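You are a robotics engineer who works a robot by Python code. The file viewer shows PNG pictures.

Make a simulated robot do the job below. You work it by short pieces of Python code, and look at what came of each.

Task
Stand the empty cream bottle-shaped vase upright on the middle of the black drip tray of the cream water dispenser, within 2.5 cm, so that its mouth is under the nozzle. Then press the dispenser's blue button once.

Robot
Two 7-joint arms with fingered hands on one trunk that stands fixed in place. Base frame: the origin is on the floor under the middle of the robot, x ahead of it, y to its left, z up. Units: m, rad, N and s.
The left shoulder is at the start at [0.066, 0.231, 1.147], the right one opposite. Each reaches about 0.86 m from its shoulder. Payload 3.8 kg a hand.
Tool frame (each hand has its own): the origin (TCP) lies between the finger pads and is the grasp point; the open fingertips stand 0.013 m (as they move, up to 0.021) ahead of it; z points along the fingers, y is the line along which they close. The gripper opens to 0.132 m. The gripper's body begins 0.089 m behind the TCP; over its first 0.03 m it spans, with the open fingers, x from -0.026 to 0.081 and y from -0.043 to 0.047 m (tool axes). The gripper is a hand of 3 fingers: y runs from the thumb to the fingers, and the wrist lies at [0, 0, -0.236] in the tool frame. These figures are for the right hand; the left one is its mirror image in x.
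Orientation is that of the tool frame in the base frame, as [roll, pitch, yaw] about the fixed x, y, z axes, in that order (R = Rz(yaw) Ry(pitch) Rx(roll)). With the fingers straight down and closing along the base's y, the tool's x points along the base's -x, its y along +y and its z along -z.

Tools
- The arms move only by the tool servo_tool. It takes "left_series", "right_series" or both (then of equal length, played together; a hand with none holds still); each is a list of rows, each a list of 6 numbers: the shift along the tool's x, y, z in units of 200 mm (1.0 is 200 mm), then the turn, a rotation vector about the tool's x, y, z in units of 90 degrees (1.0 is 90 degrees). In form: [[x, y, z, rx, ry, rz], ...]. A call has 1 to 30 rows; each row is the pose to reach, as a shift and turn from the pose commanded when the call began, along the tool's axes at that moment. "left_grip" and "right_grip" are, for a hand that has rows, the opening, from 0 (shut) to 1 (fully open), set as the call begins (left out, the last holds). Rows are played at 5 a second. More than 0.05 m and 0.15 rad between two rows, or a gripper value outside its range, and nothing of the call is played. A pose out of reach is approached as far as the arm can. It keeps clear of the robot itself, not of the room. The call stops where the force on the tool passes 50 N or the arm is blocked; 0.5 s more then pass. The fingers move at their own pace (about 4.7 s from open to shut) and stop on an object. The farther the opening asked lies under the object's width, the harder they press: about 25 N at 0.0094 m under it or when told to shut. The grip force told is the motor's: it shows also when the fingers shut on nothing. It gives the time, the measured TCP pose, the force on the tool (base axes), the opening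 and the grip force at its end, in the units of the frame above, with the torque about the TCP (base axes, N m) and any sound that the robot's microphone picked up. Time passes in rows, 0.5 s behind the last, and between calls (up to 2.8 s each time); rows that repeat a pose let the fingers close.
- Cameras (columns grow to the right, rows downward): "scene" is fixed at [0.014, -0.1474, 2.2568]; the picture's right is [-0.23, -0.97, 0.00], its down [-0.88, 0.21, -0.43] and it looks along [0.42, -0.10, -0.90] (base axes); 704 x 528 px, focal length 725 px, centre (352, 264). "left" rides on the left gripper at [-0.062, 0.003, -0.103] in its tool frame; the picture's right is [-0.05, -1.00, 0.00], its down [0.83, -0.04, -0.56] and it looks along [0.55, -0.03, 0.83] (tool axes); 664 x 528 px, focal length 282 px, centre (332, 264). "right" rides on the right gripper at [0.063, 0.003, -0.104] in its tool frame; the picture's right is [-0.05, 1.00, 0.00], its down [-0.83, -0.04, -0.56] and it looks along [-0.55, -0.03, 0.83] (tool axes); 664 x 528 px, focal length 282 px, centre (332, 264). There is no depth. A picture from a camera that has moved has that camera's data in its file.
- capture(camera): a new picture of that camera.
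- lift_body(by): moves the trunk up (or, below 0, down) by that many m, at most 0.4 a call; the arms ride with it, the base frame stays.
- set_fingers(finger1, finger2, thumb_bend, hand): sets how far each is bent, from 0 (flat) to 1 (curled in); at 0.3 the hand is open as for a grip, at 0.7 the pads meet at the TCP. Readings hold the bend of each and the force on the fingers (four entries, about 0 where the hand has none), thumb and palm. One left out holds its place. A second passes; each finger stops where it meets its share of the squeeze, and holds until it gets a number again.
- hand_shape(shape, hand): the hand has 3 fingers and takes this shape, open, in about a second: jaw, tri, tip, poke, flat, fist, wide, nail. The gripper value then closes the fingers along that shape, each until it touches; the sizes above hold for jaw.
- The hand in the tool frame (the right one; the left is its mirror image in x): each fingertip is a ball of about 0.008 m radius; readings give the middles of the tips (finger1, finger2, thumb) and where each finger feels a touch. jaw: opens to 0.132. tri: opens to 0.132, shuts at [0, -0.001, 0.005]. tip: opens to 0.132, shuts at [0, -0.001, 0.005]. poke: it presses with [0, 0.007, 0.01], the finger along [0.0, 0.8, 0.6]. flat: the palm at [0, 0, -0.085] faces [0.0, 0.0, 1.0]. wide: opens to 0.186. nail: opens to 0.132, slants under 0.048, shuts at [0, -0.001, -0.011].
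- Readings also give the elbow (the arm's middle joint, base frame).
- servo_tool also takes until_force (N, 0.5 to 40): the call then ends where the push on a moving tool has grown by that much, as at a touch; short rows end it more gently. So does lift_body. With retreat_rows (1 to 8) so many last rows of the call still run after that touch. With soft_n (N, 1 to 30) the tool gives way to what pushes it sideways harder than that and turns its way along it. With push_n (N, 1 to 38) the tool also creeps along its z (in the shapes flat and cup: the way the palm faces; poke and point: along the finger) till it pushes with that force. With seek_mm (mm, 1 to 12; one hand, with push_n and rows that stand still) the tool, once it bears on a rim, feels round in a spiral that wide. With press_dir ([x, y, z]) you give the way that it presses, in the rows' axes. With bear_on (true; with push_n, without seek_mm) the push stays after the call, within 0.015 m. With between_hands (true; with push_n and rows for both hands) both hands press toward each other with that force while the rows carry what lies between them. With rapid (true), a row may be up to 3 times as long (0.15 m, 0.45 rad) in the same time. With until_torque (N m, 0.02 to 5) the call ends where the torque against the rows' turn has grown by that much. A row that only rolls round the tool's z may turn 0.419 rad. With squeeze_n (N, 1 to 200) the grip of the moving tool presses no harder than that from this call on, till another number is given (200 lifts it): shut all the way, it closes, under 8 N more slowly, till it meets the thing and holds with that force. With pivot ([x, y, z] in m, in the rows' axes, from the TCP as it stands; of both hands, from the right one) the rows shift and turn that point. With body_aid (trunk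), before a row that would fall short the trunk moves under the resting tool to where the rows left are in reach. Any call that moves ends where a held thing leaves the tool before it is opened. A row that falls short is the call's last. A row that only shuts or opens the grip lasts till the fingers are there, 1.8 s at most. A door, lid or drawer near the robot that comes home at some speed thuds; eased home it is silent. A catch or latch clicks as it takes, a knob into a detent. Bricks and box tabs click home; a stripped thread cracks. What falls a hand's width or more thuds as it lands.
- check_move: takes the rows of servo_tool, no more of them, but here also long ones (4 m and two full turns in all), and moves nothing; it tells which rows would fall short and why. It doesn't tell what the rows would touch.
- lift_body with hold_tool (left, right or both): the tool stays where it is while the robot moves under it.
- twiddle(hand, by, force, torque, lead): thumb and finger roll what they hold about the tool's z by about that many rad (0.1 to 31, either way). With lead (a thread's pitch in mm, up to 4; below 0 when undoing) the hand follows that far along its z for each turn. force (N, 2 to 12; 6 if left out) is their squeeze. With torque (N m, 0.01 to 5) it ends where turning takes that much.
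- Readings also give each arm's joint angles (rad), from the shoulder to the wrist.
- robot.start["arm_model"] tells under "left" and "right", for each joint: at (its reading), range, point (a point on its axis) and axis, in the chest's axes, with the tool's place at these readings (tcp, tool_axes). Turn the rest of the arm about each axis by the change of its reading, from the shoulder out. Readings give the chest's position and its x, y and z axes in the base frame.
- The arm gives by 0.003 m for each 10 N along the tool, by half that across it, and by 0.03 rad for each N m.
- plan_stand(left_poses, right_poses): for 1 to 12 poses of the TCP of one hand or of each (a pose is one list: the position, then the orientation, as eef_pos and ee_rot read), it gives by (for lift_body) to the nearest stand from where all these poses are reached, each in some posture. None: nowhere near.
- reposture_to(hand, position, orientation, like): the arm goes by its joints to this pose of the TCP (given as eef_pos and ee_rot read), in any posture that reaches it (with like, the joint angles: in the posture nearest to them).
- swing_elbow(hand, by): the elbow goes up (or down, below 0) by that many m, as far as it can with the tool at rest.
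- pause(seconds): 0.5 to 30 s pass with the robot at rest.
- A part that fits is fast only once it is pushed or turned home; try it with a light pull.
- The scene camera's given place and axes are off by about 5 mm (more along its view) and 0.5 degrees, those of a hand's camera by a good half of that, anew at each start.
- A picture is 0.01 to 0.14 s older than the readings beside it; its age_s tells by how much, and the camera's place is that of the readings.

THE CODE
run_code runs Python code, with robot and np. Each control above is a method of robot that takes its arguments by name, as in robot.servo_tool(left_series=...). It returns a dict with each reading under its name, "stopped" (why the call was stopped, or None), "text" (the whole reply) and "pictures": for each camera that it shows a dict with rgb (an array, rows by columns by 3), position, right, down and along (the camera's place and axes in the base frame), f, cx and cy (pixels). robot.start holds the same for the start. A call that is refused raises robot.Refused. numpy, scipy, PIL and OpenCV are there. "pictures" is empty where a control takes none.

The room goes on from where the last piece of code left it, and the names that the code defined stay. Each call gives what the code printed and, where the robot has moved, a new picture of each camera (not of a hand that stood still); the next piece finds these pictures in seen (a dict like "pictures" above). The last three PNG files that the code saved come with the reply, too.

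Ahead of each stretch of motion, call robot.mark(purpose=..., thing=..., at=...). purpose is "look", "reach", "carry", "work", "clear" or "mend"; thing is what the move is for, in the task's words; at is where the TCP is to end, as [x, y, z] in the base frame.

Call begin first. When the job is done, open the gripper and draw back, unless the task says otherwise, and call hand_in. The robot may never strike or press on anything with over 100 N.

Request:
begin()

```text
The code runs in /workdir/runs/start0.
t: 0.0
left_eef_pos: [0.3037, -0.0247, 1.2935]
left_ee_rot: [3.141, 0.001, 3.141]
left_ft_force: [-0.6, -0.4, -0.1]
left_wrist_torque: [-0.01, -0.02, 0.02]
left_grip_width: 0.1318
left_grasp_force: 0.0
left_shape: jaw
left_bend: [0.3, 0.3, 0.3]
left_finger forces: [0.1, 0.0, 0.0, 0.1, 0.0, 0.1]
left_fingertips: [[-0.0119, 0.0738, 0.0058], [0.0118, 0.0734, 0.005], [-0.0001, -0.0761, 0.0041]]
left_joint angles: [2.697, 0.674, -1.122, 1.368, -0.791, 2.011, 0.016]
left_elbow: [0.2883, 0.2356, 1.3839]
right_eef_pos: [0.3002, -0.408, 1.3123]
right_ee_rot: [-3.141, -0.001, -3.141]
right_ft_force: [0.8, -0.4, -0.4]
right_wrist_torque: [0.0, 0.01, 0.0]
right_grip_width: 0.1319
right_grasp_force: 0.1
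right_shape: jaw
right_bend: [0.3, 0.3, 0.3]
right_finger forces: [0.0, 0.0, 0.0, 0.0, 0.1, 0.0]
right_fingertips: [[0.0121, 0.0737, 0.0051], [-0.0113, 0.0743, 0.0053], [-0.0001, -0.075, 0.0036]]
right_joint angles: [2.869, 0.255, 1.489, 1.478, 0.661, 2.011, 0.129]
right_elbow: [0.2509, -0.1534, 1.4023]
trunk travel left (down, up): [-0.42, 0.061]
chest position: [0.0252, -0.0014, 1.1225]
chest axes: [[0.9346, 0.0, -0.3558], [0.0, 1.0, 0.0], [0.3558, 0.0, 0.9346]]
at 0 s; pictures: scene, right, left
```

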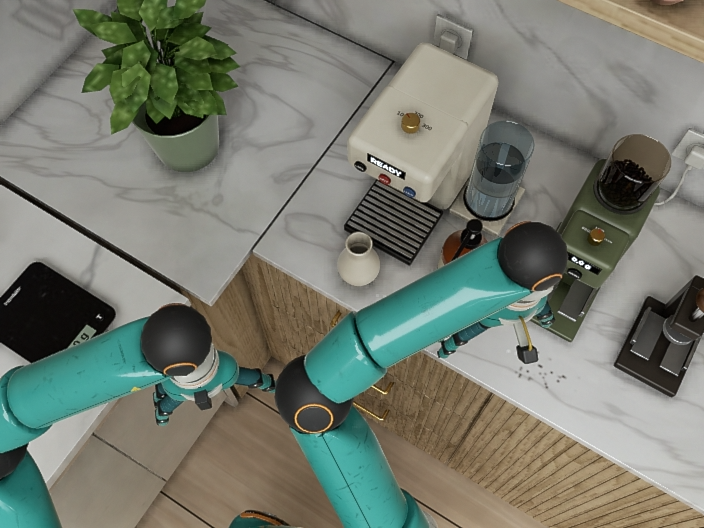

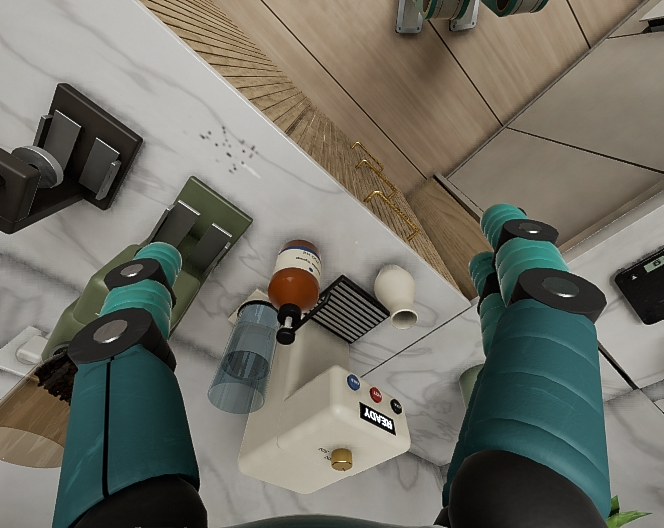

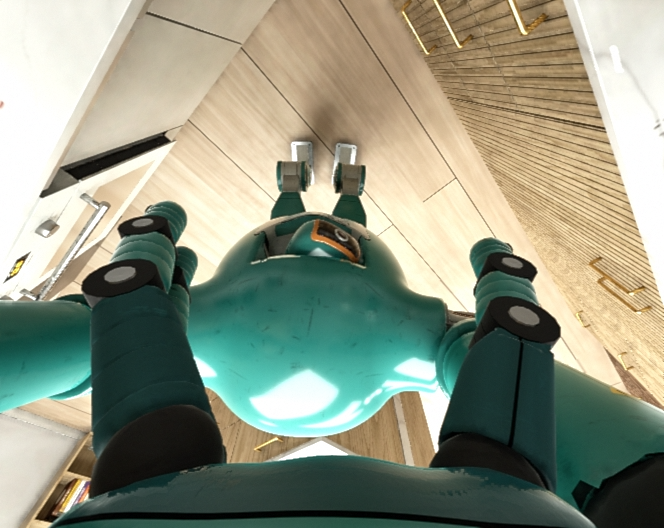

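```python
from PIL import Image
import json
S=robot.start
print(S.keys())
for k,p in S['pictures'].items():
    print(k,{a:b for a,b in p.items() if a!='rgb'})
print(S['arm_model'])
def crop(p,box,s,name):
    im=Image.fromarray(np.asarray(p['rgb']).astype(np.uint8)).crop(box)
    im=im.resize((im.width*s,im.height*s),Image.BICUBIC); im.save(name)
P0=S['pictures']
crop(P0['scene'],(320,130,500,300),6,'a.png')
crop(P0['right'],(250,230,450,450),5,'b.png')
```

```text
dict_keys(['stopped', 'text', 't', 'left_eef_pos', 'left_ee_rot', 'left_ft_force', 'left_wrist_torque', 'left_grip_width', 'left_grasp_force', 'left_shape', 'left_bend', 'left_finger forces', 'left_fingertips', 'left_joint angles', 'left_elbow', 'right_eef_pos', 'right_ee_rot', 'right_ft_force', 'right_wrist_torque', 'right_grip_width', 'right_grasp_force', 'right_shape', 'right_bend', 'right_finger forces', 'right_fingertips', 'right_joint angles', 'right_elbow', 'trunk travel left (down, up)', 'chest position', 'chest axes', 'pictures', 'arm_model'])
scene {'position': array([ 0.014 , -0.1474,  2.2568]), 'right': array([-0.2297, -0.9733,  0.    ]), 'down': array([-0.878 ,  0.2072, -0.4316]), 'along': array([ 0.42  , -0.0991, -0.9021]), 'f': 725.3, 'cx': 352.0, 'cy': 264.0, 'age_s': 0.089}
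right {'position': array([ 0.239 , -0.4048,  1.4161]), 'right': array([5.040e-02, 9.987e-01, 2.000e-04]), 'down': array([ 0.8296, -0.042 ,  0.5568]), 'along': array([ 0.5561, -0.0279, -0.8306]), 'f': 282.3, 'cx': 332.0, 'cy': 264.0, 'age_s': 0.051}
left {'position': array([ 0.3657, -0.0214,  1.3968]), 'right': array([ 5.250e-02, -9.986e-01,  2.000e-04]), 'down': array([-0.8302, -0.0435,  0.5558]), 'along': array([-0.5551, -0.0293, -0.8313]), 'f': 282.3, 'cx': 332.0, 'cy': 264.0, 'age_s': 0.039}
{'left': {'at': [2.69723, 0.673, -1.12277, 1.36764, -0.79133, 2.00992, 0.01501], 'range': [[-1.15192, 2.96706], [-0.40143, 2.56563], [-2.56563, 2.56563], [0.03491, 2.51327], [-2.86234, 2.86234], [-2.00713, 2.00713], [-3.00197, 3.00197]], 'point': [[0.02, 0.1739, 0.0], [0.0288, 0.2314, 0.0371], [0.0675, 0.2411, 0.1252], [0.1505, 0.2356, 0.3371], [0.1479, 0.158, 0.3996], [0.1147, -0.0251, 0.479], [0.1343, -0.0252, 0.4276]], 'axis': [[0.0, -0.9553, -0.2955], [-0.9029, -0.1271, 0.4107], [-0.4004, -0.0997, -0.9109], [0.8816, -0.313, -0.3532], [0.164, 0.905, -0.3926], [0.9345, -0.015, 0.3557], [-0.3558, 0.0001, 0.9346]], 'slides': [False, False, False, False, False, False, False], 'tcp': [0.1988, -0.0252, 0.2582], 'tool_axes': [[-0.9346, 0.0, -0.3558], [0.0, 1.0, -0.0001], [0.3558, -0.0001, -0.9346]]}, 'right': {'at': [2.8695, 0.25429, 1.48824, 1.47899, 0.66078, 2.00992, 0.12968], 'range': [[-1.15192, 2.96706], [-0.40143, 2.56563], [-2.56563, 2.56563], [0.03491, 2.51327], [-2.86234, 2.86234], [-2.00713, 2.00713], [-3.00197, 3.00197]], 'point': [[0.02, -0.1739, 0.0], [0.0255, -0.2311, 0.0383], [0.0515, -0.1994, 0.1259], [0.1101, -0.1529, 0.3408], [0.1141, -0.2262, 0.4083], [0.1056, -0.4078, 0.4971], [0.1252, -0.4078, 0.4457]], 'axis': [[0.0, -0.9553, 0.2955], [0.9632, -0.0794, -0.2568],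 [0.2685, 0.328, 0.9057], [0.9609, -0.1567, -0.2281], [-0.0422, -0.8976, 0.4389], [0.9266, 0.1291, 0.3532], [0.3562, 0.0001, -0.9344]], 'slides': [False, False, False, False, False, False, False], 'tcp': [0.1898, -0.4078, 0.2763], 'tool_axes': [[-0.9344, 0.0001, -0.3562], [0.0001, 1.0, 0.0001], [0.3562, 0.0001, -0.9344]]}}
at 0 s; pictures: a.png, b.png
```

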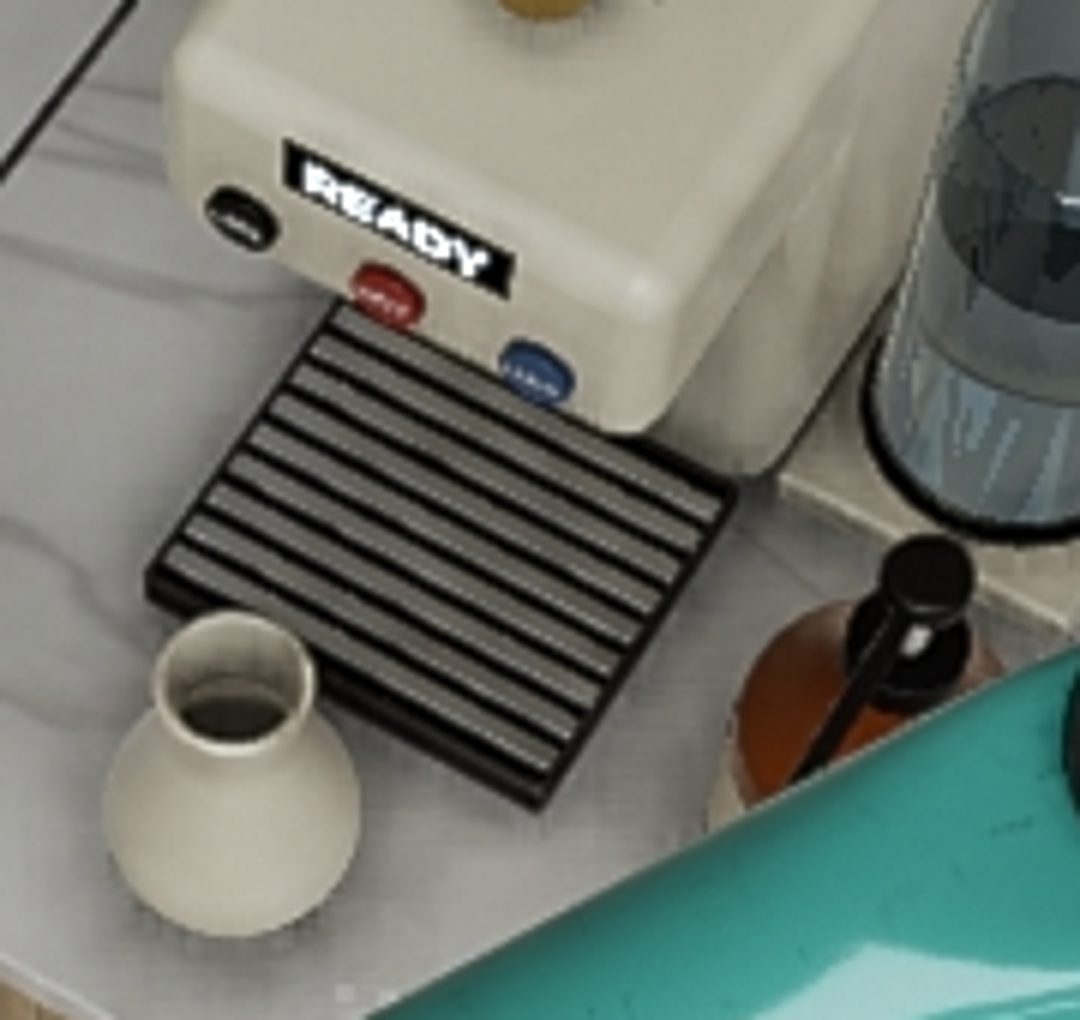

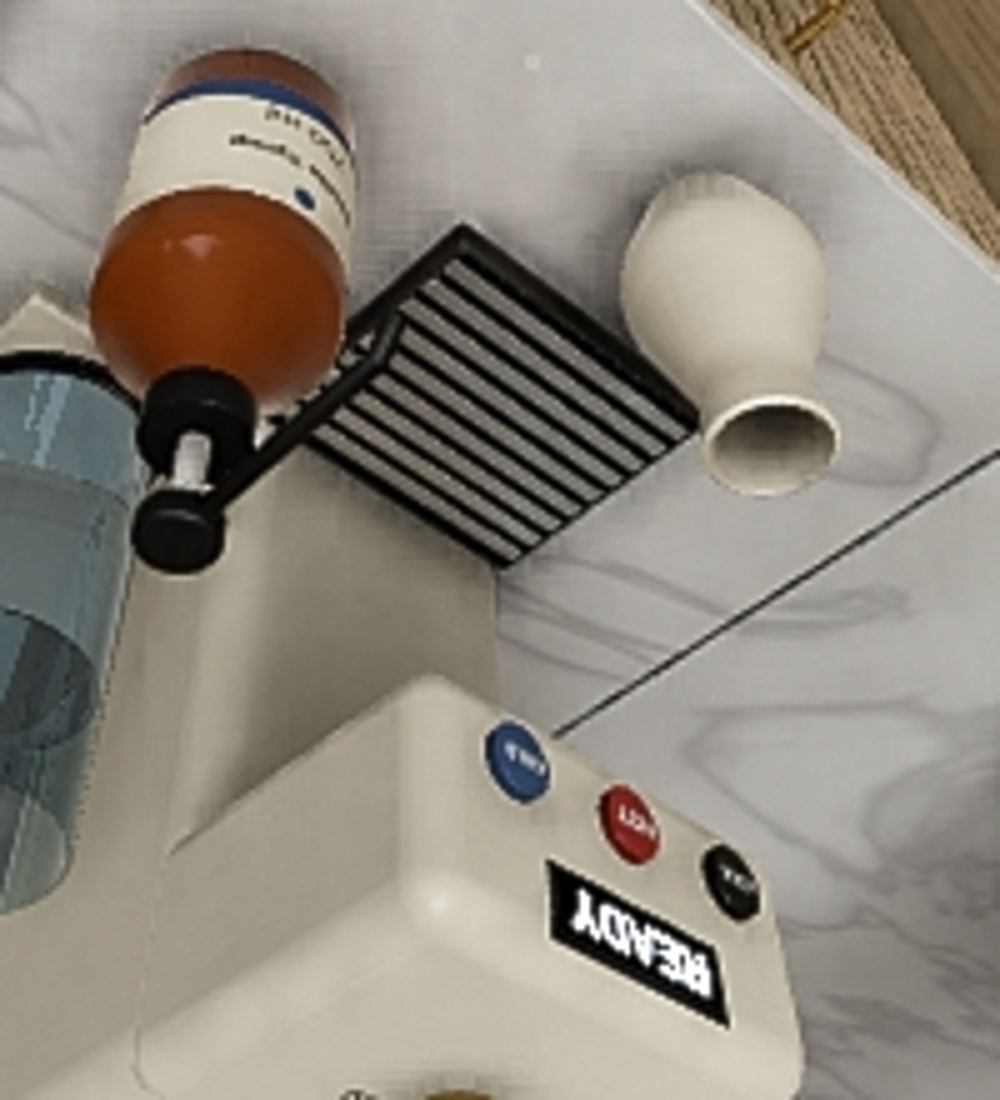

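```python
def ray(p,u,v):
    d=np.array(p['along'])+np.array(p['right'])*(u-p['cx'])/p['f']+np.array(p['down'])*(v-p['cy'])/p['f']
    return np.array(p['position']),d/np.linalg.norm(d)
def tri(*rs):
    A=np.zeros((3,3));b=np.zeros(3)
    for o,d in rs:
        M=np.eye(3)-np.outer(d,d);A+=M;b+=M@o
    x=np.linalg.solve(A,b)
    return x,[np.linalg.norm(np.cross(x-o,d)) for o,d in rs]
def proj(p,x):
    d=np.array(x)-p['position'];z=d@p['along']
    return np.stack([p['cx']+p['f']*(d@p['right'])/z,p['cy']+p['f']*(d@p['down'])/z],-1)
def onz(p,u,v,z):
    o,d=ray(p,u,v);return o+d*(z-o[2])/d[2]
sc=lambda X,Y:(320+X/6,130+Y/6)
rc=lambda X,Y:(250+X/5,230+Y/5)
np.set_printoptions(precision=4,suppress=True)
pts={'blue':((537,373),(518,762)),'red':((388,297),(630,825)),'black':((241,218),(732,881)),'mouth':((236,683),(769,445)),
'trayFR':((541,787),(462,245)),'trayFL':((147,572),(699,425)),'trayFRbot':((540,812),(462,224)),'pump':((927,572),(178,537)),'dispTL':((285,138),(729,1027)),'dispBR':((510,298),(547,859)),'dispTR':((516,256),(551,937))}
T={}
for k,(a,b) in pts.items():
    T[k],e=tri(ray(P0['scene'],*sc(*a)),ray(P0['right'],*rc(*b)));print(k,T[k],np.array(e))
print(tri(ray(P0['scene'],411,121),ray(P0['right'],342,463)))
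```

```text
blue [ 0.638  -0.3952  1.156 ] [0.0044 0.0044]
red [ 0.6728 -0.3591  1.1569] [0.0042 0.0042]
black [ 0.7103 -0.3234  1.1556] [0.0044 0.0044]
mouth [ 0.6067 -0.2988  1.0567] [0.0042 0.0042]
trayFR [ 0.6056 -0.4046  0.9339] [0.0051 0.0051]
trayFL [ 0.7182 -0.2952  0.9315] [0.004 0.004]
trayFRbot [ 0.6007 -0.4039  0.925 ] [0.0047 0.0047]
pump [ 0.5638 -0.4956  1.1259] [0.0047 0.0047]
dispTL [ 0.703  -0.3341  1.2049] [0.0043 0.0043]
dispBR [ 0.6503 -0.3884  1.1805] [0.0046 0.0046]
dispTR [ 0.6501 -0.3888  1.2036] [0.0042 0.0042]
(array([ 0.7364, -0.4188,  1.2271]), [np.float64(0.004650951318524934), np.float64(0.004650951318524861)])
at 0 s; pictures: none, as the robot has not moved
```

```python
from scipy.spatial.transform import Rotation as Rot, Slerp
from scipy.optimize import least_squares
f=np.array([1,-1,0])/2**.5; l=np.array([1,1,0])/2**.5; up=np.array([0,0,1.])
def fl(x): return np.array([x@f,x@l,x[2]])
for k in T: print(k,fl(T[k]))
for n,(X,Y) in {'FR':(541,787),'FL':(147,572),'BR':(738,487)}.items(): print('scene',n,fl(onz(P0['scene'],*sc(X,Y),0.933)))
for n,(X,Y) in {'FR':(462,245),'FL':(699,425),'BL':(505,570)}.items(): print('right',n,fl(onz(P0['right'],*rc(X,Y),0.933)))
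for uv in [(254,252),(350,311),(500,396),(700,510)]: print('edge',fl(onz(P0['scene'],*uv,0.915)))
for uv in [(470,302),(390,230),(140,2)]: print('edge r',fl(onz(P0['right'],*uv,0.915)))
AM=S['arm_model']
def fk(q,hand='right',st=S,allp=False):
    m=AM[hand];R=np.eye(3);t=np.zeros(3);ps=[]
    for i in range(7):
        a=np.array(m['axis'][i]);a/=np.linalg.norm(a);p=np.array(m['point'][i])
        ps.append(R@p+t)
        Ri=Rot.from_rotvec(a*(q[i]-m['at'][i])).as_matrix()
        t=t+R@(p-Ri@p);R=R@Ri
    C=np.array(st['chest axes']).T;c=np.array(st['chest position'])
    pos=C@(R@np.array(m['tcp'])+t)+c;Rt=C@R@np.array(m['tool_axes']).T
    if allp: return pos,Rt,np.array([C@p+c for p in ps])
    return pos,Rt
q0=np.array(S['right_joint angles']);print(fk(q0,allp=True))
crop(P0['right'],(365,255,430,340),12,'a.png')
crop(P0['scene'],(325,220,395,300),12,'b.png')
```

```text
blue [0.7306 0.1717 1.156 ]
red [0.7297 0.2218 1.1569]
black [0.7309 0.2736 1.1556]
mouth [0.6403 0.2177 1.0567]
trayFR [0.7143 0.1421 0.9339]
trayFL [0.7166 0.2991 0.9315]
trayFRbot [0.7103 0.1391 0.925 ]
pump [0.7491 0.0482 1.1259]
dispTL [0.7333 0.2608 1.2049]
dispBR [0.7344 0.1852 1.1805]
dispTR [0.7346 0.1848 1.2036]
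scene FR [0.7202 0.1417 0.933 ]
scene FL [0.7203 0.2987 0.933 ]
scene BR [0.8575 0.1409 0.933 ]
right FR [0.7091 0.1424 0.933 ]
right FL [0.7114 0.297  0.933 ]
right BL [0.8448 0.3001 0.933 ]
edge [0.577 0.43  0.915]
edge [0.5699 0.1921 0.915 ]
edge [ 0.5721 -0.1395  0.915 ]
edge [ 0.5737 -0.5321  0.915 ]
edge r [0.5667 0.4207 0.915 ]
edge r [0.5674 0.1389 0.915 ]
edge r [ 0.5657 -0.3582  0.915 ]
(array([ 0.3012, -0.4091,  1.3131]), array([[-1.    , -0.0012, -0.0003],
       [-0.0012,  1.    ,  0.0013],
       [ 0.0003,  0.0013, -1.    ]]), array([[ 0.0439, -0.1753,  1.1154],
       [ 0.0627, -0.2325,  1.1492],
       [ 0.1182, -0.2009,  1.2218],
       [ 0.2495, -0.1545,  1.4018],
       [ 0.2774, -0.2278,  1.4634],
       [ 0.3012, -0.4094,  1.5494],
       [ 0.3012, -0.4094,  1.4944]]))
at 0 s; pictures: a.png, b.png
```

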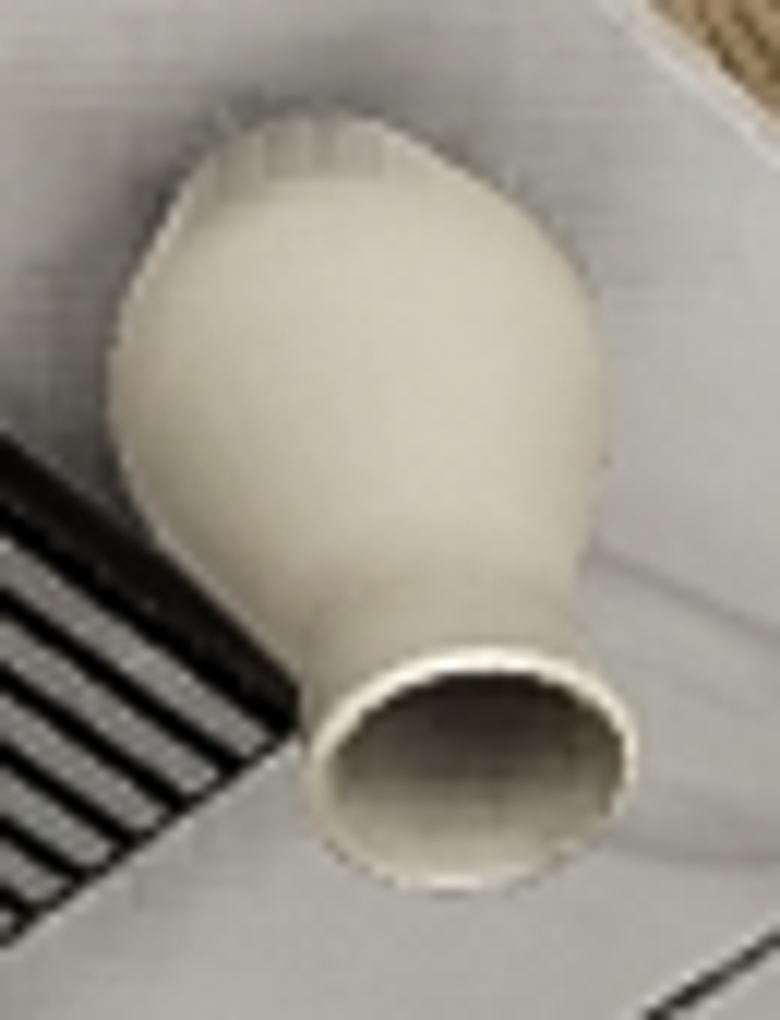

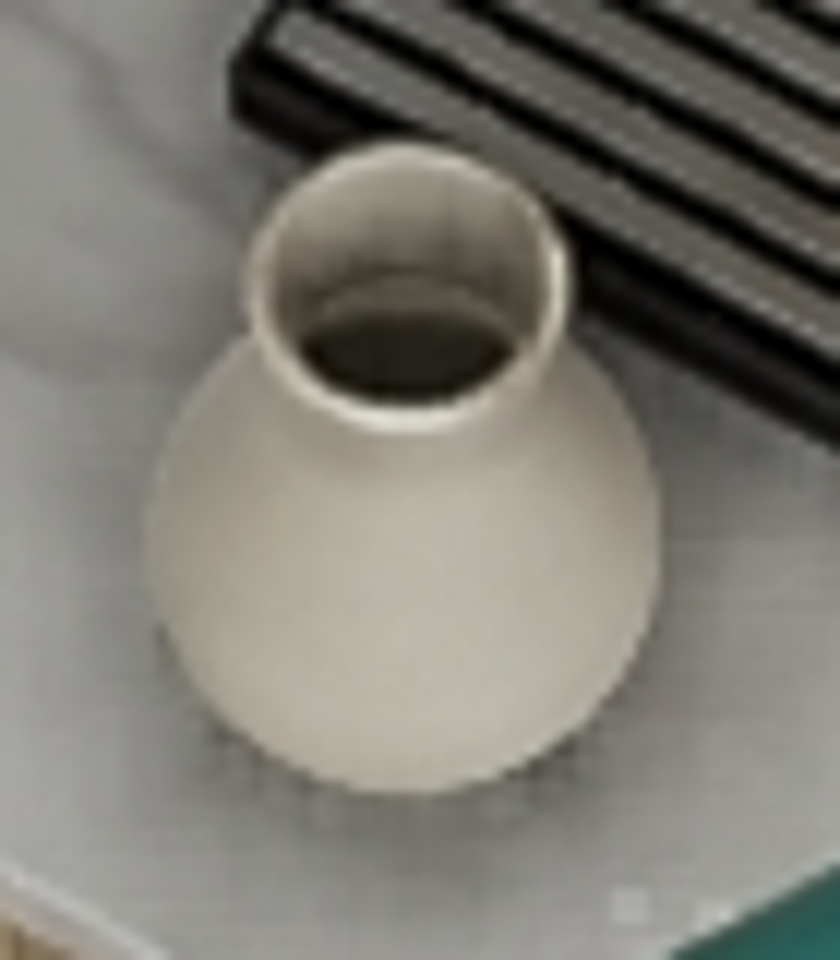

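```python
def B(a,b,z): return a*f+b*l+z*up
ms=onz(P0['scene'],325+408/12,220+286/12,1.057); mr=onz(P0['right'],365+470/12,255+770/12,1.057)
print(fl(ms),fl(mr))
from PIL import ImageDraw
def overlay(p,box,s,name,curves):
    im=Image.fromarray(np.asarray(p['rgb']).astype(np.uint8)).crop(box)
    im=im.resize((im.width*s,im.height*s),Image.BICUBIC);d=ImageDraw.Draw(im)
    for c in curves:
        uv=(proj(p,np.array(c))-np.array(box[:2]))*s
        d.line([tuple(x) for x in uv],fill=(255,0,0),width=1)
    im.save(name)
th=np.linspace(0,2*np.pi,60)
def circ(c,z,r): return np.stack([c[0]+r*np.cos(th),c[1]+r*np.sin(th),z+0*th],1)
prof=[(1.057,.025),(1.03,.021),(0.99,.036),(0.965,.0415),(0.94,.037),(0.915,.025)]
overlay(P0['right'],(365,255,430,340),10,'a.png',[circ(mr,*x) for x in prof])
overlay(P0['scene'],(325,220,395,300),10,'b.png',[circ(ms,*x) for x in prof])
def Rt(yaw_off,pitch,roll=0):
    a=np.radians(-45+yaw_off);p=np.radians(pitch)
    z=np.array([np.cos(a)*np.cos(p),np.sin(a)*np.cos(p),-np.sin(p)])
    x=np.array([np.cos(a)*np.sin(p),np.sin(a)*np.sin(p),np.cos(p)])
    return np.stack([x,np.cross(z,x),z],1)@Rot.from_euler('z',roll,degrees=True).as_matrix()
lo,hi=np.array(AM['right']['range']).T
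def ik(pos,R,qi,w=0.01,st=S,qref=None):
    qref=qi if qref is None else qref
    def r(q):
        p,Rr=fk(q,st=st);return np.r_[(p-pos)*5,Rot.from_matrix(Rr@R.T).as_rotvec(),w*(q-qref)]
    s=least_squares(r,np.clip(qi,lo+1e-3,hi-1e-3),bounds=(lo,hi));return s.x,np.linalg.norm(s.fun[:6])
rng=np.random.default_rng(0)
for nm,pos in [('pre',B(.55,.218,1.0)),('vase',B(.64,.218,.967)),('tray',B(.78,.22,.99))]:
  for pit in (15,):
    print(nm,pit)
    for i in range(12):
        q,e=ik(pos,Rt(0,pit),rng.uniform(lo,hi),w=0.003)
        if e<0.005: print(q.round(2),fk(q,allp=True)[2][3])
```

```text
[0.6445 0.2182 1.057 ] [0.6353 0.2171 1.057 ]
pre 15
[ 0.97  0.29 -0.48  2.08  2.26  2.01 -0.74] [ 0.2685 -0.2731  0.8695]
[ 2.22  0.81 -2.    2.1  -2.28  2.01  0.95] [ 0.3678 -0.3133  1.2392]
[ 2.22  0.81 -2.    2.1  -2.28  2.01  0.95] [ 0.3678 -0.3133  1.2392]
[ 2.22  0.81 -2.    2.1   0.86 -2.01 -2.19] [ 0.3678 -0.3133  1.2392]
[ 2.22  0.81 -2.    2.1   0.86 -2.01 -2.19] [ 0.3678 -0.3133  1.2392]
[ 0.97  0.29 -0.48  2.08 -0.88 -2.01  2.41] [ 0.2685 -0.2731  0.8695]
vase 15
[ 0.97  0.52 -0.46  1.91  2.54  1.85 -0.49] [ 0.2742 -0.3421  0.8938]
[ 1.59  0.99 -1.37  1.93  0.22 -2.01 -2.78] [ 0.342  -0.4104  1.0918]
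[ 1.17  0.79 -0.8   1.92 -0.25 -2.    3.  ] [ 0.3078 -0.3965  0.9719]
[ 0.86  0.1  -0.11  1.9   2.2   1.52 -0.83] [ 0.2316 -0.2313  0.8414]
[ 0.91 -0.4   0.33  1.91 -1.22 -1.04  2.05] [ 0.1985 -0.0892  0.8663]
[ 0.91 -0.4   0.33  1.91  1.92  1.04 -1.09] [ 0.1985 -0.0892  0.8662]
tray 15
[ 1.15  0.77 -0.48  1.55 -0.28 -1.56  2.8 ] [ 0.3073 -0.396   0.9705]
[ 1.92 -0.38  1.82  1.57  1.88  0.22 -1.69] [ 0.32   -0.0392  1.0697]
[ 1.67  1.1  -1.43  1.57 -2.86  1.56  0.25] [ 0.3311 -0.4297  1.1243]
[ 1.06  0.49 -0.13  1.54 -0.55 -1.43  2.51] [ 0.2985 -0.3338  0.9152]
[ 2.15 -0.29  2.19  1.56  0.25 -0.05 -0.27] [ 0.3309 -0.0426  1.1315]
[ 1.16  0.78 -0.5   1.55 -0.26 -1.56  2.81] [ 0.3077 -0.3983  0.9737]
[ 1.06  0.23  0.15  1.54 -0.77 -1.26  2.29] [ 0.2943 -0.2637  0.8919]
[ 1.15  0.76 -0.48  1.55  2.86  1.56 -0.35] [ 0.3071 -0.3955  0.9698]
[ 2.33 -0.12  2.53  1.55  1.28 -0.27 -1.54] [ 0.3424 -0.0684  1.1942]
at 0 s; pictures: a.png, b.png
```

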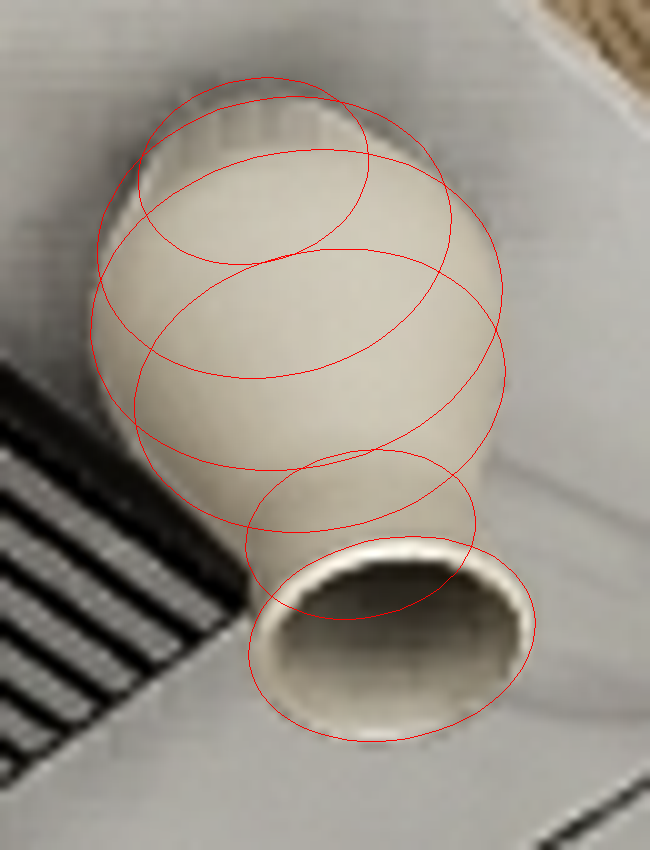

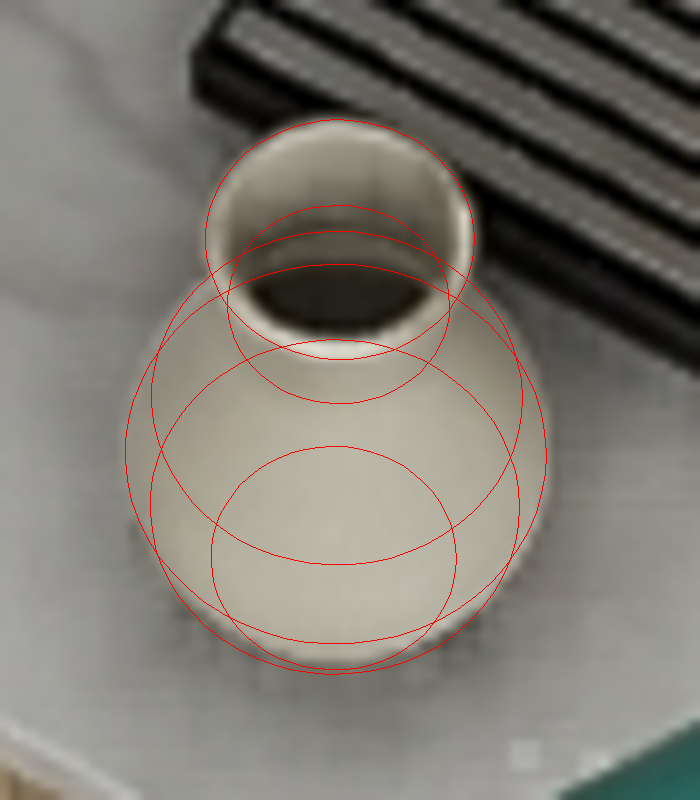

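```python
vase=B(.638,.2175,.968)
Rg=Rt(18,15)
pre=vase-0.11*Rg[:,2]+0.02*up
print(pre,fl(pre),Rot.from_matrix(Rg).as_euler('xyz'))
for qi in ([0.8,0.1,0,2,2.1,1.4,-.8],[0.9,-.1,0.3,2,2.,1.2,-1],[1.3,-.2,0.8,2,1.7,1.0,-1]):
    qp,e=ik(pre,Rg,np.array(qi),w=0.003);print(qp.round(2),e,fk(qp,allp=True)[2][[3,5]])
qp,e=ik(pre,Rg,np.array([0.8,0.1,0,2,2.1,1.4,-.8]),w=0.003)
for s in np.linspace(0,1,11):
    p,R,ps=fk(q0+(qp-q0)*s,allp=True);print(round(s,1),p,fl(p),R[:,2],R[:,0],'el',ps[3],'wr',ps[5])
def rows_from(p0,R0,poses):
    return [list(map(float,np.r_[R0.T@(p-p0)/0.2,Rot.from_matrix(R0.T@R).as_rotvec()/(np.pi/2)])) for p,R in poses]
def pose(st,h='right'): return np.array(st[h+'_eef_pos']),Rot.from_euler('xyz',st[h+'_ee_rot']).as_matrix()
p0,R0=pose(S)
print(np.linalg.norm(Rot.from_matrix(R0.T@Rg).as_rotvec()))
sl=Slerp([0,1],Rot.from_matrix([R0,Rg]))
poses=[(p0+(pre-p0)*s,sl(s).as_matrix()) for s in np.linspace(0,1,25)[1:]]
r=robot.check_move(right_series=rows_from(p0,R0,poses));print(r)
```

```text
[ 0.5103 -0.2491  1.0165] [0.5369 0.1847 1.0165] [ 3.1416 -1.309  -0.4712]
[ 0.71  0.06 -0.21  2.44  2.37  1.64 -1.19] 9.78425520870267e-06 [[ 0.1846 -0.2279  0.8175]
 [ 0.3069 -0.1455  1.0776]]
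[ 0.67 -0.21 -0.1   2.44  2.3   1.43 -1.39] 1.0307594891627629e-05 [[ 0.155  -0.1514  0.8201]
 [ 0.3069 -0.1455  1.0776]]
[ 0.65 -0.4  -0.02  2.44  2.27  1.27 -1.53] 1.722283371005316e-05 [[ 0.136  -0.0966  0.8371]
 [ 0.3069 -0.1455  1.0777]]
0.0 [ 0.3012 -0.4091  1.3131] [ 0.5023 -0.0764  1.3131] [-0.0003  0.0013 -1.    ] [-1.     -0.0012  0.0003] el [ 0.2495 -0.1545  1.4018] wr [ 0.3012 -0.4094  1.5494]
0.1 [ 0.3211 -0.4304  1.2825] [ 0.5313 -0.0773  1.2825] [ 0.0191 -0.1056 -0.9943] [-0.9998  0.0084 -0.0201] el [ 0.301  -0.1549  1.3548] wr [ 0.3165 -0.4054  1.5174]
0.2 [ 0.3374 -0.4525  1.2601] [ 0.5585 -0.0814  1.2601] [ 0.0295 -0.2667 -0.9633] [-0.9995 -0.0218 -0.0245] el [ 0.3422 -0.1583  1.2983] wr [ 0.3304 -0.3894  1.4877]
0.3 [ 0.3536 -0.4716  1.2463] [ 0.5835 -0.0834  1.2463] [ 0.0328 -0.4581 -0.8883] [-0.9953 -0.096   0.0128] el [ 0.3714 -0.1644  1.2345] wr [ 0.3458 -0.3634  1.4563]
0.4 [ 0.3736 -0.4831  1.2391] [ 0.6058 -0.0775  1.2391] [ 0.0461 -0.6476 -0.7606] [-0.9731 -0.2013  0.1125] el [ 0.387  -0.1726  1.1658] wr [ 0.3627 -0.3301  1.4189]
0.5 [ 0.4004 -0.4825  1.2333] [ 0.6243 -0.0581  1.2333] [ 0.0934 -0.8019 -0.5901] [-0.9086 -0.3109  0.2788] el [ 0.3881 -0.1824  1.0951] wr [ 0.3783 -0.293   1.3728]
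0.6 [ 0.4343 -0.4664  1.2214] [ 0.6369 -0.0227  1.2214] [ 0.1939 -0.8928 -0.4065] [-0.7779 -0.3924  0.4908] el [ 0.3741 -0.1931  1.0253] wr [ 0.3884 -0.2554  1.3174]
0.7 [ 0.4714 -0.4335  1.1957] [0.6398 0.0268 1.1957] [ 0.3501 -0.9022 -0.2518] [-0.5714 -0.4186  0.7059] el [ 0.3454 -0.2038  0.9597] wr [ 0.3886 -0.2203  1.2552]
0.8 [ 0.5034 -0.3843  1.1513] [0.6277 0.0842 1.1513] [ 0.5412 -0.8244 -0.1656] [-0.3053 -0.3761  0.8749] el [ 0.303  -0.2138  0.9013] wr [ 0.3754 -0.1895  1.1905]
0.9 [ 0.5196 -0.3215  1.0891] [0.5948 0.1401 1.0891] [ 0.7273 -0.6649 -0.1701] [-0.0207 -0.269   0.9629] el [ 0.2486 -0.2221  0.8531] wr [ 0.3477 -0.1644  1.1293]
1.0 [ 0.5103 -0.2491  1.0165] [0.5369 0.1847 1.0165] [ 0.8607 -0.4385 -0.2588] [ 0.2306 -0.1175  0.966 ] el [ 0.1846 -0.2279  0.8175] wr [ 0.3069 -0.1455  1.0776]
2.7680652157488033
{'stopped': None, 'text': 'right hand would fall short: row 4, 5, 6, 7, 8, 9, 10, 11, 12, 13, 14, 15, 16, 17, 18, 19, 20, 21, 22, 23, 24 (row 4: the arm would meet the other arm; short by 0.017 m and 0.122 rad; another posture of the arm reaches the last pose; with body_aid the robot looks for a place from which the rows are in reach)\nright fingertips at the last pose, as now bent (base frame): [[0.485, -0.318, 1.028], [0.48, -0.316, 1.005], [0.549, -0.184, 1.017]]', 'right hand would fall short': 'row 4, 5, 6, 7, 8, 9, 10, 11, 12, 13, 14, 15, 16, 17, 18, 19, 20, 21, 22, 23, 24 (row 4: the arm would meet the other arm; short by 0.017 m and 0.122 rad; another posture of the arm reaches the last pose; with body_aid the robot looks for a place from which the rows are in reach)', 'right fingertips at the last pose, as now bent (base frame)': [[0.485, -0.318, 1.028], [0.48, -0.316, 1.005], [0.549, -0.184, 1.017]], 'pictures': {}}
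at 0 s; pictures: scene
```

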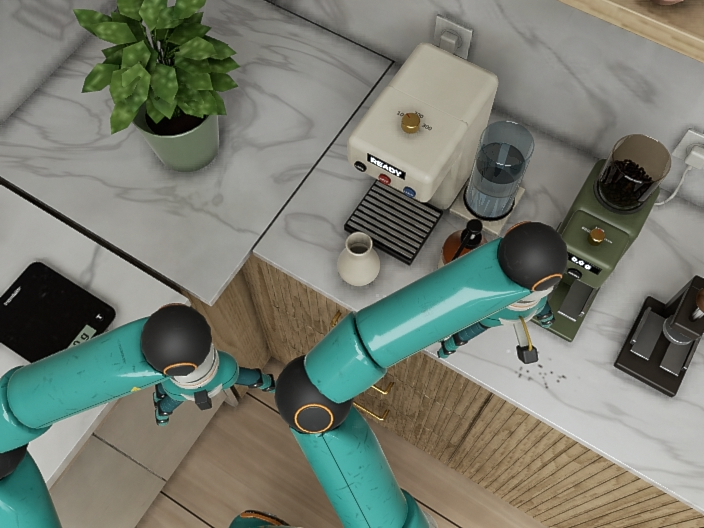

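```python
Rg=Rt(16,12); Rp=Rt(16,2)
pre=B(.538,.189,1.05)
qp,e=ik(pre,Rp,np.array([0.75,0.1,-0.1,2.3,2.2,1.5,-1.1]),w=0.003);print(qp,e)
poses=[]
for s in np.linspace(0,1,25):
    p,R,ps=fk(q0+(qp-q0)*s,allp=True);poses.append((p,R))
    tips=[p+R@np.array(t) for t in ([.012,.074,.005],[-.012,.074,.005],[0,-.075,.004])]
    dv=min(np.linalg.norm(t-B(.638,.2175,z))-r_ for t in tips for z,r_ in prof)
    db=min(np.linalg.norm(t-B(a,.048,1.12)) for t in tips for a in (.68,.72,.75))
    print(round(s,2),fl(p),'el',fl(ps[3]),'dv %.3f db %.3f'%(dv,db),'maxf %.3f'%max(t@f for t in tips))
poses=poses[1:]
r=robot.check_move(right_series=rows_from(p0,R0,poses+[(vase,Rg),(vase+.025*up,Rg),(B(.78,.22,.99),Rg)]));print(r['text'])
eu=lambda R:list(map(float,Rot.from_matrix(R).as_euler('xyz')))
print(robot.plan_stand(right_poses=[list(pre)+eu(Rp),list(vase)+eu(Rg),list(B(.78,.22,.99))+eu(Rg),list(B(.72,.172,1.156))+eu(Rt(0,0))])['text'])
```

```text
[ 0.6671  0.0874 -0.2859  2.4043  2.2007  1.4351 -1.0865] 2.424981465603289e-06
0.0 [ 0.5023 -0.0764  1.3131] el [0.2857 0.0672 1.4018] dv 0.362 db 0.288 maxf 0.555
0.04 [ 0.5153 -0.0793  1.2999] el [0.3021 0.0832 1.3832] dv 0.346 db 0.277 maxf 0.568
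0.08 [ 0.5277 -0.0832  1.2883] el [0.3177 0.0978 1.3628] dv 0.333 db 0.258 maxf 0.579
0.12 [ 0.5394 -0.0876  1.2784] el [0.3324 0.1107 1.3407] dv 0.322 db 0.241 maxf 0.590
0.17 [ 0.5505 -0.0923  1.2704] el [0.3462 0.1219 1.3169] dv 0.314 db 0.226 maxf 0.601
0.21 [ 0.5609 -0.0968  1.2643] el [0.3588 0.1313 1.2917] dv 0.308 db 0.214 maxf 0.611
0.25 [ 0.5707 -0.1005  1.26  ] el [0.3702 0.1388 1.2652] dv 0.304 db 0.203 maxf 0.620
0.29 [ 0.58   -0.103   1.2575] el [0.3803 0.1444 1.2376] dv 0.302 db 0.195 maxf 0.629
0.33 [ 0.5887 -0.1036  1.2565] el [0.3889 0.1479 1.2091] dv 0.301 db 0.188 maxf 0.637
0.38 [ 0.597  -0.102   1.2566] el [0.396  0.1495 1.1799] dv 0.301 db 0.183 maxf 0.645
0.42 [ 0.6047 -0.0977  1.2574] el [0.4015 0.149  1.1502] dv 0.300 db 0.178 maxf 0.652
0.46 [ 0.6118 -0.0904  1.2583] el [0.4053 0.1464 1.1202] dv 0.299 db 0.172 maxf 0.658
0.5 [ 0.6182 -0.0799  1.2586] el [0.4074 0.1418 1.0902] dv 0.296 db 0.166 maxf 0.664
0.54 [ 0.6239 -0.066   1.2577] el [0.4076 0.1352 1.0604] dv 0.290 db 0.159 maxf 0.668
0.58 [ 0.6285 -0.0489  1.2549] el [0.406  0.1266 1.031 ] dv 0.283 db 0.150 maxf 0.671
0.62 [ 0.6318 -0.0287  1.2496] el [0.4025 0.1161 1.0023] dv 0.272 db 0.138 maxf 0.672
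0.67 [ 0.6335 -0.006   1.2411] el [0.3971 0.1038 0.9746] dv 0.258 db 0.125 maxf 0.670
0.71 [0.6332 0.0189 1.2291] el [0.3899 0.0897 0.948 ] dv 0.241 db 0.110 maxf 0.666
0.75 [0.6304 0.0451 1.2132] el [0.3808 0.074  0.9228] dv 0.209 db 0.094 maxf 0.658
0.79 [0.6246 0.0721 1.1935] el [0.3699 0.0568 0.8992] dv 0.168 db 0.079 maxf 0.647
0.83 [0.6154 0.0989 1.17  ] el [0.3572 0.0383 0.8774] dv 0.127 db 0.072 maxf 0.631
0.88 [0.6025 0.1247 1.1432] el [0.3429 0.0186 0.8577] dv 0.088 db 0.077 maxf 0.611
0.92 [0.5854 0.1488 1.1137] el [ 0.327  -0.0021  0.8403] dv 0.063 db 0.091 maxf 0.594
0.96 [0.5639 0.1704 1.0823] el [ 0.3096 -0.0235  0.8252] dv 0.067 db 0.115 maxf 0.581
1.0 [0.538 0.189 1.05 ] el [ 0.2908 -0.0456  0.8127] dv 0.097 db 0.148 maxf 0.564
right hand would fall short: row 4, 5, 6, 7, 8, 9, 10, 11, 12, 13, 14, 15, 16, 17, 18, 19, 20, 21, 22, 23, 24, 25, 26, 27 (row 4: the arm would meet the other arm; short by 0.011 m and 0.07 rad; another posture of the arm reaches the last pose; with body_aid the robot looks for a place from which the rows are in reach)
right fingertips at the last pose, as now bent (base frame): [[0.679, -0.464, 1.002], [0.675, -0.462, 0.979], [0.748, -0.332, 0.991]]
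solution.py:74: UserWarning: Gimbal lock detected. Setting third angle to zero since it is not possible to uniquely determine all angles.
by: 0.0
at 0 s; pictures: scene
```

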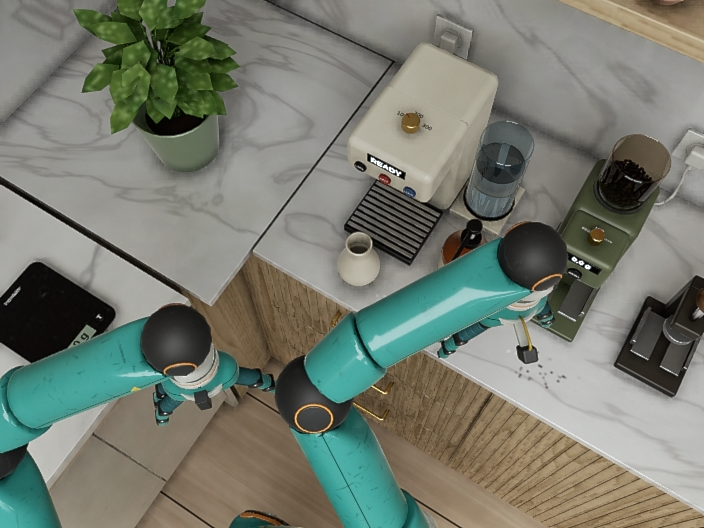

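```python
import warnings;warnings.filterwarnings('ignore')
pl,Rl=pose(S,'left')
Lp=np.array([pl+Rl@np.array(t) for t in ([0,-.075,.004],[0,-.07,-.04],[0,-.04,-.09],[0,0,-.13],[0,0,-.236],[0,.074,0])])
def segd(a,b,P):
    t=np.clip((P-a)@(b-a)/((b-a)@(b-a)),0,1);return np.linalg.norm(P-a-t[:,None]*(b-a),axis=1).min()
TIP=np.array([[.012,.074,.005],[-.012,.074,.005],[0,-.075,.004]])
def qpath(x,s): return q0+(qp-q0)*s+x[:7]*np.sin(np.pi*s)+x[7:]*np.sin(2*np.pi*s)
def cost(x,cl):
    out=list(0.3*x[:7])+list(0.6*x[7:]);prev=None
    for s in np.linspace(0,1,15):
        q=qpath(x,s);p,R,ps=fk(q,allp=True)
        d=min(segd(ps[1],ps[3],Lp),segd(ps[3],ps[5],Lp),segd(ps[5],p,Lp))
        tips=p+TIP@R.T
        out+= [20*max(0,cl-d),20*max(0,(tips@f).max()-(0.63 if s<.75 else .6))]+list(5*np.maximum(0,q-hi+0.1*np.sin(np.pi*s)))+list(5*np.maximum(0,lo-q))
        if prev is not None: out+=list(6*(p-prev[0]))+list(1.5*Rot.from_matrix(prev[1].T@R).as_rotvec())
        prev=(p,R)
    return np.array(out)
cands={}
for cl in (0.13,0.16):
    x=least_squares(cost,np.zeros(14),args=(cl,),max_nfev=30).x
    poses=[fk(qpath(x,s)) for s in np.linspace(0,1,25)[1:]];cands[cl]=(x,poses)
    for s in np.linspace(0,1,9):
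        p,R,ps=fk(qpath(x,s),allp=True);print(qpath(x,s).round(2),fl(p),ps[3])
    r=robot.check_move(right_series=rows_from(p0,R0,poses+[(vase,Rg),(vase+.025*up,Rg),(B(.78,.22,.99),Rg)]));print(cl,r['text'])
```

```text
[2.87 0.26 1.49 1.48 0.66 2.01 0.13] [ 0.5023 -0.0764  1.3131] [ 0.2495 -0.1545  1.4018]
[ 2.74  0.41  1.36  1.5   0.76  1.97 -0.32] [ 0.5361 -0.1344  1.2853] [ 0.2815 -0.2073  1.3866]
[ 2.54  0.46  1.19  1.6   0.88  1.94 -0.7 ] [ 0.5489 -0.1673  1.2608] [ 0.3228 -0.2292  1.3433]
[ 2.24  0.35  0.98  1.79  1.06  1.92 -0.98] [ 0.5548 -0.1508  1.2398] [ 0.3722 -0.211   1.2532]
[ 1.85  0.14  0.72  2.05  1.28  1.9  -1.13] [ 0.5646 -0.0926  1.1982] [ 0.3878 -0.172   1.1142]
[ 1.46 -0.07  0.44  2.29  1.52  1.86 -1.19] [ 0.5674 -0.0272  1.1371] [ 0.3411 -0.1407  0.979 ]
[ 1.12 -0.16  0.18  2.44  1.76  1.76 -1.18] [0.5633 0.0309 1.0969] [ 0.2714 -0.1375  0.8922]
[ 0.86 -0.1  -0.06  2.46  1.99  1.62 -1.14] [0.5591 0.1004 1.0858] [ 0.2174 -0.1726  0.8416]
[ 0.67  0.09 -0.29  2.4   2.2   1.44 -1.09] [0.538 0.189 1.05 ] [ 0.1734 -0.2379  0.8127]
0.13 right hand would fall short: row 10, 11, 12, 13, 14, 15, 16, 17, 18, 19, 20, 21, 22, 23, 24, 25, 26, 27 (row 10: the arm would meet the other arm; short by 0.01 m and 0.07 rad; another posture of the arm reaches the last pose; with body_aid the robot looks for a place from which the rows are in reach)
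right fingertips at the last pose, as now bent (base frame): [[0.679, -0.464, 1.002], [0.675, -0.462, 0.979], [0.748, -0.332, 0.991]]
[2.87 0.26 1.49 1.48 0.66 2.01 0.13] [ 0.5023 -0.0764  1.3131] [ 0.2495 -0.1545  1.4018]
[ 2.81  0.51  1.43  1.44  0.71  1.97 -0.31] [ 0.5422 -0.1552  1.28  ] [ 0.2641 -0.2358  1.4026]
[ 2.65  0.61  1.31  1.51  0.8   1.94 -0.69] [ 0.5528 -0.2027  1.244 ] [ 0.2962 -0.2739  1.3701]
[ 2.33  0.5   1.12  1.7   0.96  1.92 -0.99] [ 0.5513 -0.1942  1.2217] [ 0.357  -0.2549  1.2881]
[ 1.9   0.24  0.86  1.98  1.18  1.91 -1.17] [ 0.5594 -0.1362  1.1818] [ 0.3932 -0.2038  1.1364]
[ 1.45 -0.03  0.55  2.26  1.44  1.86 -1.25] [ 0.5654 -0.0683  1.1133] [ 0.3457 -0.1579  0.9773]
[ 1.08 -0.17  0.25  2.44  1.7   1.77 -1.24] [ 0.5644 -0.0047  1.0684] [ 0.2637 -0.1428  0.8832]
[ 0.83 -0.11 -0.03  2.47  1.96  1.62 -1.18] [0.5636 0.0789 1.0681] [ 0.2078 -0.1722  0.8365]
[ 0.67  0.09 -0.29  2.4   2.2   1.44 -1.09] [0.538 0.189 1.05 ] [ 0.1734 -0.2379  0.8127]
0.16 right hand would fall short: row 11, 12, 13, 14, 15, 16, 17, 18, 19, 20, 21, 22, 23, 24, 25, 26, 27 (row 11: the arm would meet the other arm; short by 0.014 m and 0.087 rad; another posture of the arm reaches the last pose; with body_aid the robot looks for a place from which the rows are in reach)
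right fingertips at the last pose, as now bent (base frame): [[0.679, -0.464, 1.002], [0.675, -0.462, 0.979], [0.748, -0.332, 0.991]]
at 0 s; pictures: scene
```

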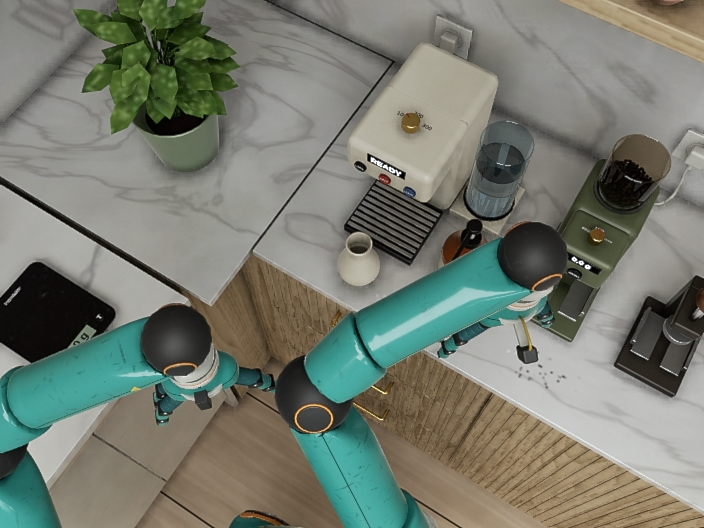

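```python
def ease(s): return s*s*(3-2*s)
base=[fk(q0+(qp-q0)*s) for s in np.linspace(0,1,25)[1:]]
tail=[(vase,Rg),(vase+.025*up,Rg),(B(.78,.22,.99),Rg),(B(.68,.19,.99),Rg),(B(.68,.172,1.156),Rt(5,0)),(B(.73,.172,1.156),Rt(5,0))]
for nm,ps_ in (('joint',base),('opt',cands[0.13][1]),('opt16',cands[0.16][1])):
  for dy in (0.08,0.14,0.22):
    lp=[(pl+np.array([0,dy,0])*ease(min(1,(i+1)/8)),Rl) for i in range(30)]
    r=robot.check_move(right_series=rows_from(p0,R0,ps_+tail),left_series=rows_from(pl,Rl,lp));print(nm,dy,[t for t in r['text'].split('\n') if 'fingertips' not in t])
```

```text
joint 0.08 ['right hand would fall short: row 9, 10, 11, 12, 13, 14, 15, 16, 17, 18, 19, 20, 21, 22, 23, 24, 25, 26, 27, 28, 29, 30 (row 9: the arm would meet the other arm; short by 0.004 m and 0.052 rad; another posture of the arm reaches the last pose; with body_aid the robot looks for a place from which the rows are in reach)']
joint 0.14 ['every row is in reach']
joint 0.22 ['left hand would fall short: row 8, 9, 13, 14, 15, 16, 17, 18, 19, 20, 21, 22, 23, 24, 25, 26, 27, 28 (row 8: joint 1, 6 at its end (1 is at the shoulder); short by 0.004 m and 0.0 rad; another posture of the arm reaches the last pose; with body_aid the robot looks for a place from which the rows are in reach)']
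opt 0.08 ['right hand would fall short: row 11, 12, 13, 14, 15, 16, 17, 18, 19, 20, 21, 22, 23, 24, 25, 26, 27, 28, 29, 30 (row 11: the arm would meet the other arm; short by 0.008 m and 0.052 rad; another posture of the arm reaches the last pose; with body_aid the robot looks for a place from which the rows are in reach)']
opt 0.14 ['every row is in reach']
opt 0.22 ['left hand would fall short: row 8, 9, 12, 13, 14, 15, 16, 18, 19, 21, 22, 23, 24, 25, 26, 27, 28, 29 (row 8: joint 1, 6 at its end (1 is at the shoulder); short by 0.004 m and 0.0 rad; another posture of the arm reaches the last pose; with body_aid the robot looks for a place from which the rows are in reach)']
opt16 0.08 ['right hand would fall short: row 13 (row 13: the arm would meet the other arm; short by 0.032 m and 0.175 rad; another posture of the arm reaches the last pose; with body_aid the robot looks for a place from which the rows are in reach)']
opt16 0.14 ['every row is in reach']
opt16 0.22 ['left hand would fall short: row 8, 9, 12, 13, 14, 15, 16, 17, 18, 19, 20, 21, 22, 23, 24, 25, 27 (row 8: joint 1, 6 at its end (1 is at the shoulder); short by 0.004 m and 0.0 rad; another posture of the arm reaches the last pose; with body_aid the robot looks for a place from which the rows are in reach)']
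at 0 s; pictures: scene
```

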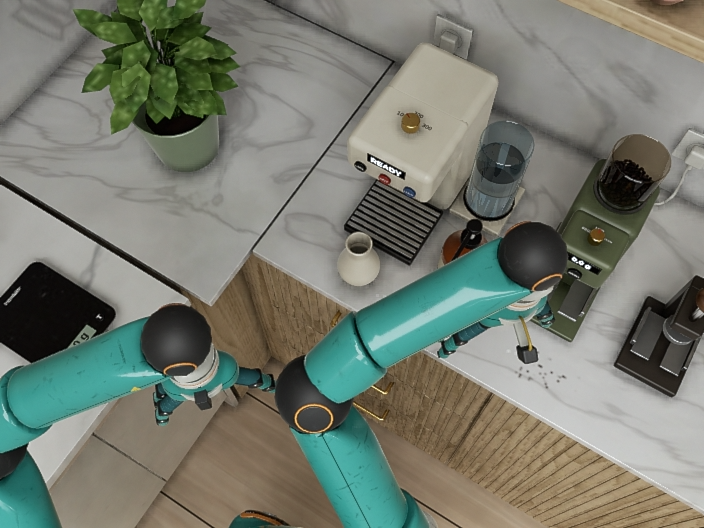

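```python
x=least_squares(cost,np.zeros(14),args=(0.0,),max_nfev=30).x
def trap(n,a=0.15):
    t=(np.arange(n)+.5)/n;v=np.minimum(1,np.minimum(t,1-t)/a);return np.cumsum(v)/v.sum()
ss=trap(26)
path=[fk(qpath(x,s)) for s in ss];path[-1]=(pre,Rp)
def steps(p0,R0,ps):
    a=[(p0,R0)]+ps
    return max(np.linalg.norm(b[0]-c[0]) for b,c in zip(a,a[1:])),max(Rot.from_matrix(b[1].T@c[1]).magnitude() for b,c in zip(a,a[1:]))
print(steps(p0,R0,path))
for p,R in path[::2]: print(fl(p),((p+TIP@R.T)@f).max().round(3))
lp=[(pl+np.array([0,.15,0])*ease(min(1,(i+1)/9)),Rl) for i in range(30)]
r=robot.check_move(right_series=rows_from(p0,R0,path+tail[:4]),left_series=rows_from(pl,Rl,lp));print(r['text'])
```

```text
(np.float64(0.01766979866491323), 0.13015753238430885)
[ 0.5027 -0.0747  1.3118] 0.556
[ 0.5066 -0.0614  1.3013] 0.564
[ 0.5137 -0.0366  1.2805] 0.577
[ 0.5204 -0.0113  1.2568] 0.587
[0.5261 0.0134 1.2323] 0.593
[0.5306 0.0379 1.2076] 0.594
[0.5342 0.0627 1.183 ] 0.591
[0.5374 0.0875 1.1587] 0.584
[0.5406 0.1116 1.1352] 0.574
[0.5439 0.1347 1.1126] 0.564
[0.546  0.1568 1.0902] 0.551
[0.5436 0.1771 1.0669] 0.562
[0.5388 0.1877 1.052 ] 0.564
every row is in reach
left fingertips at the last pose, as now bent (base frame): [[0.315, 0.199, 1.288], [0.291, 0.199, 1.288], [0.303, 0.05, 1.289]]
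right fingertips at the last pose, as now bent (base frame): [[0.587, -0.415, 1.002], [0.583, -0.412, 0.979], [0.656, -0.283, 0.991]]
at 0 s; pictures: scene
```

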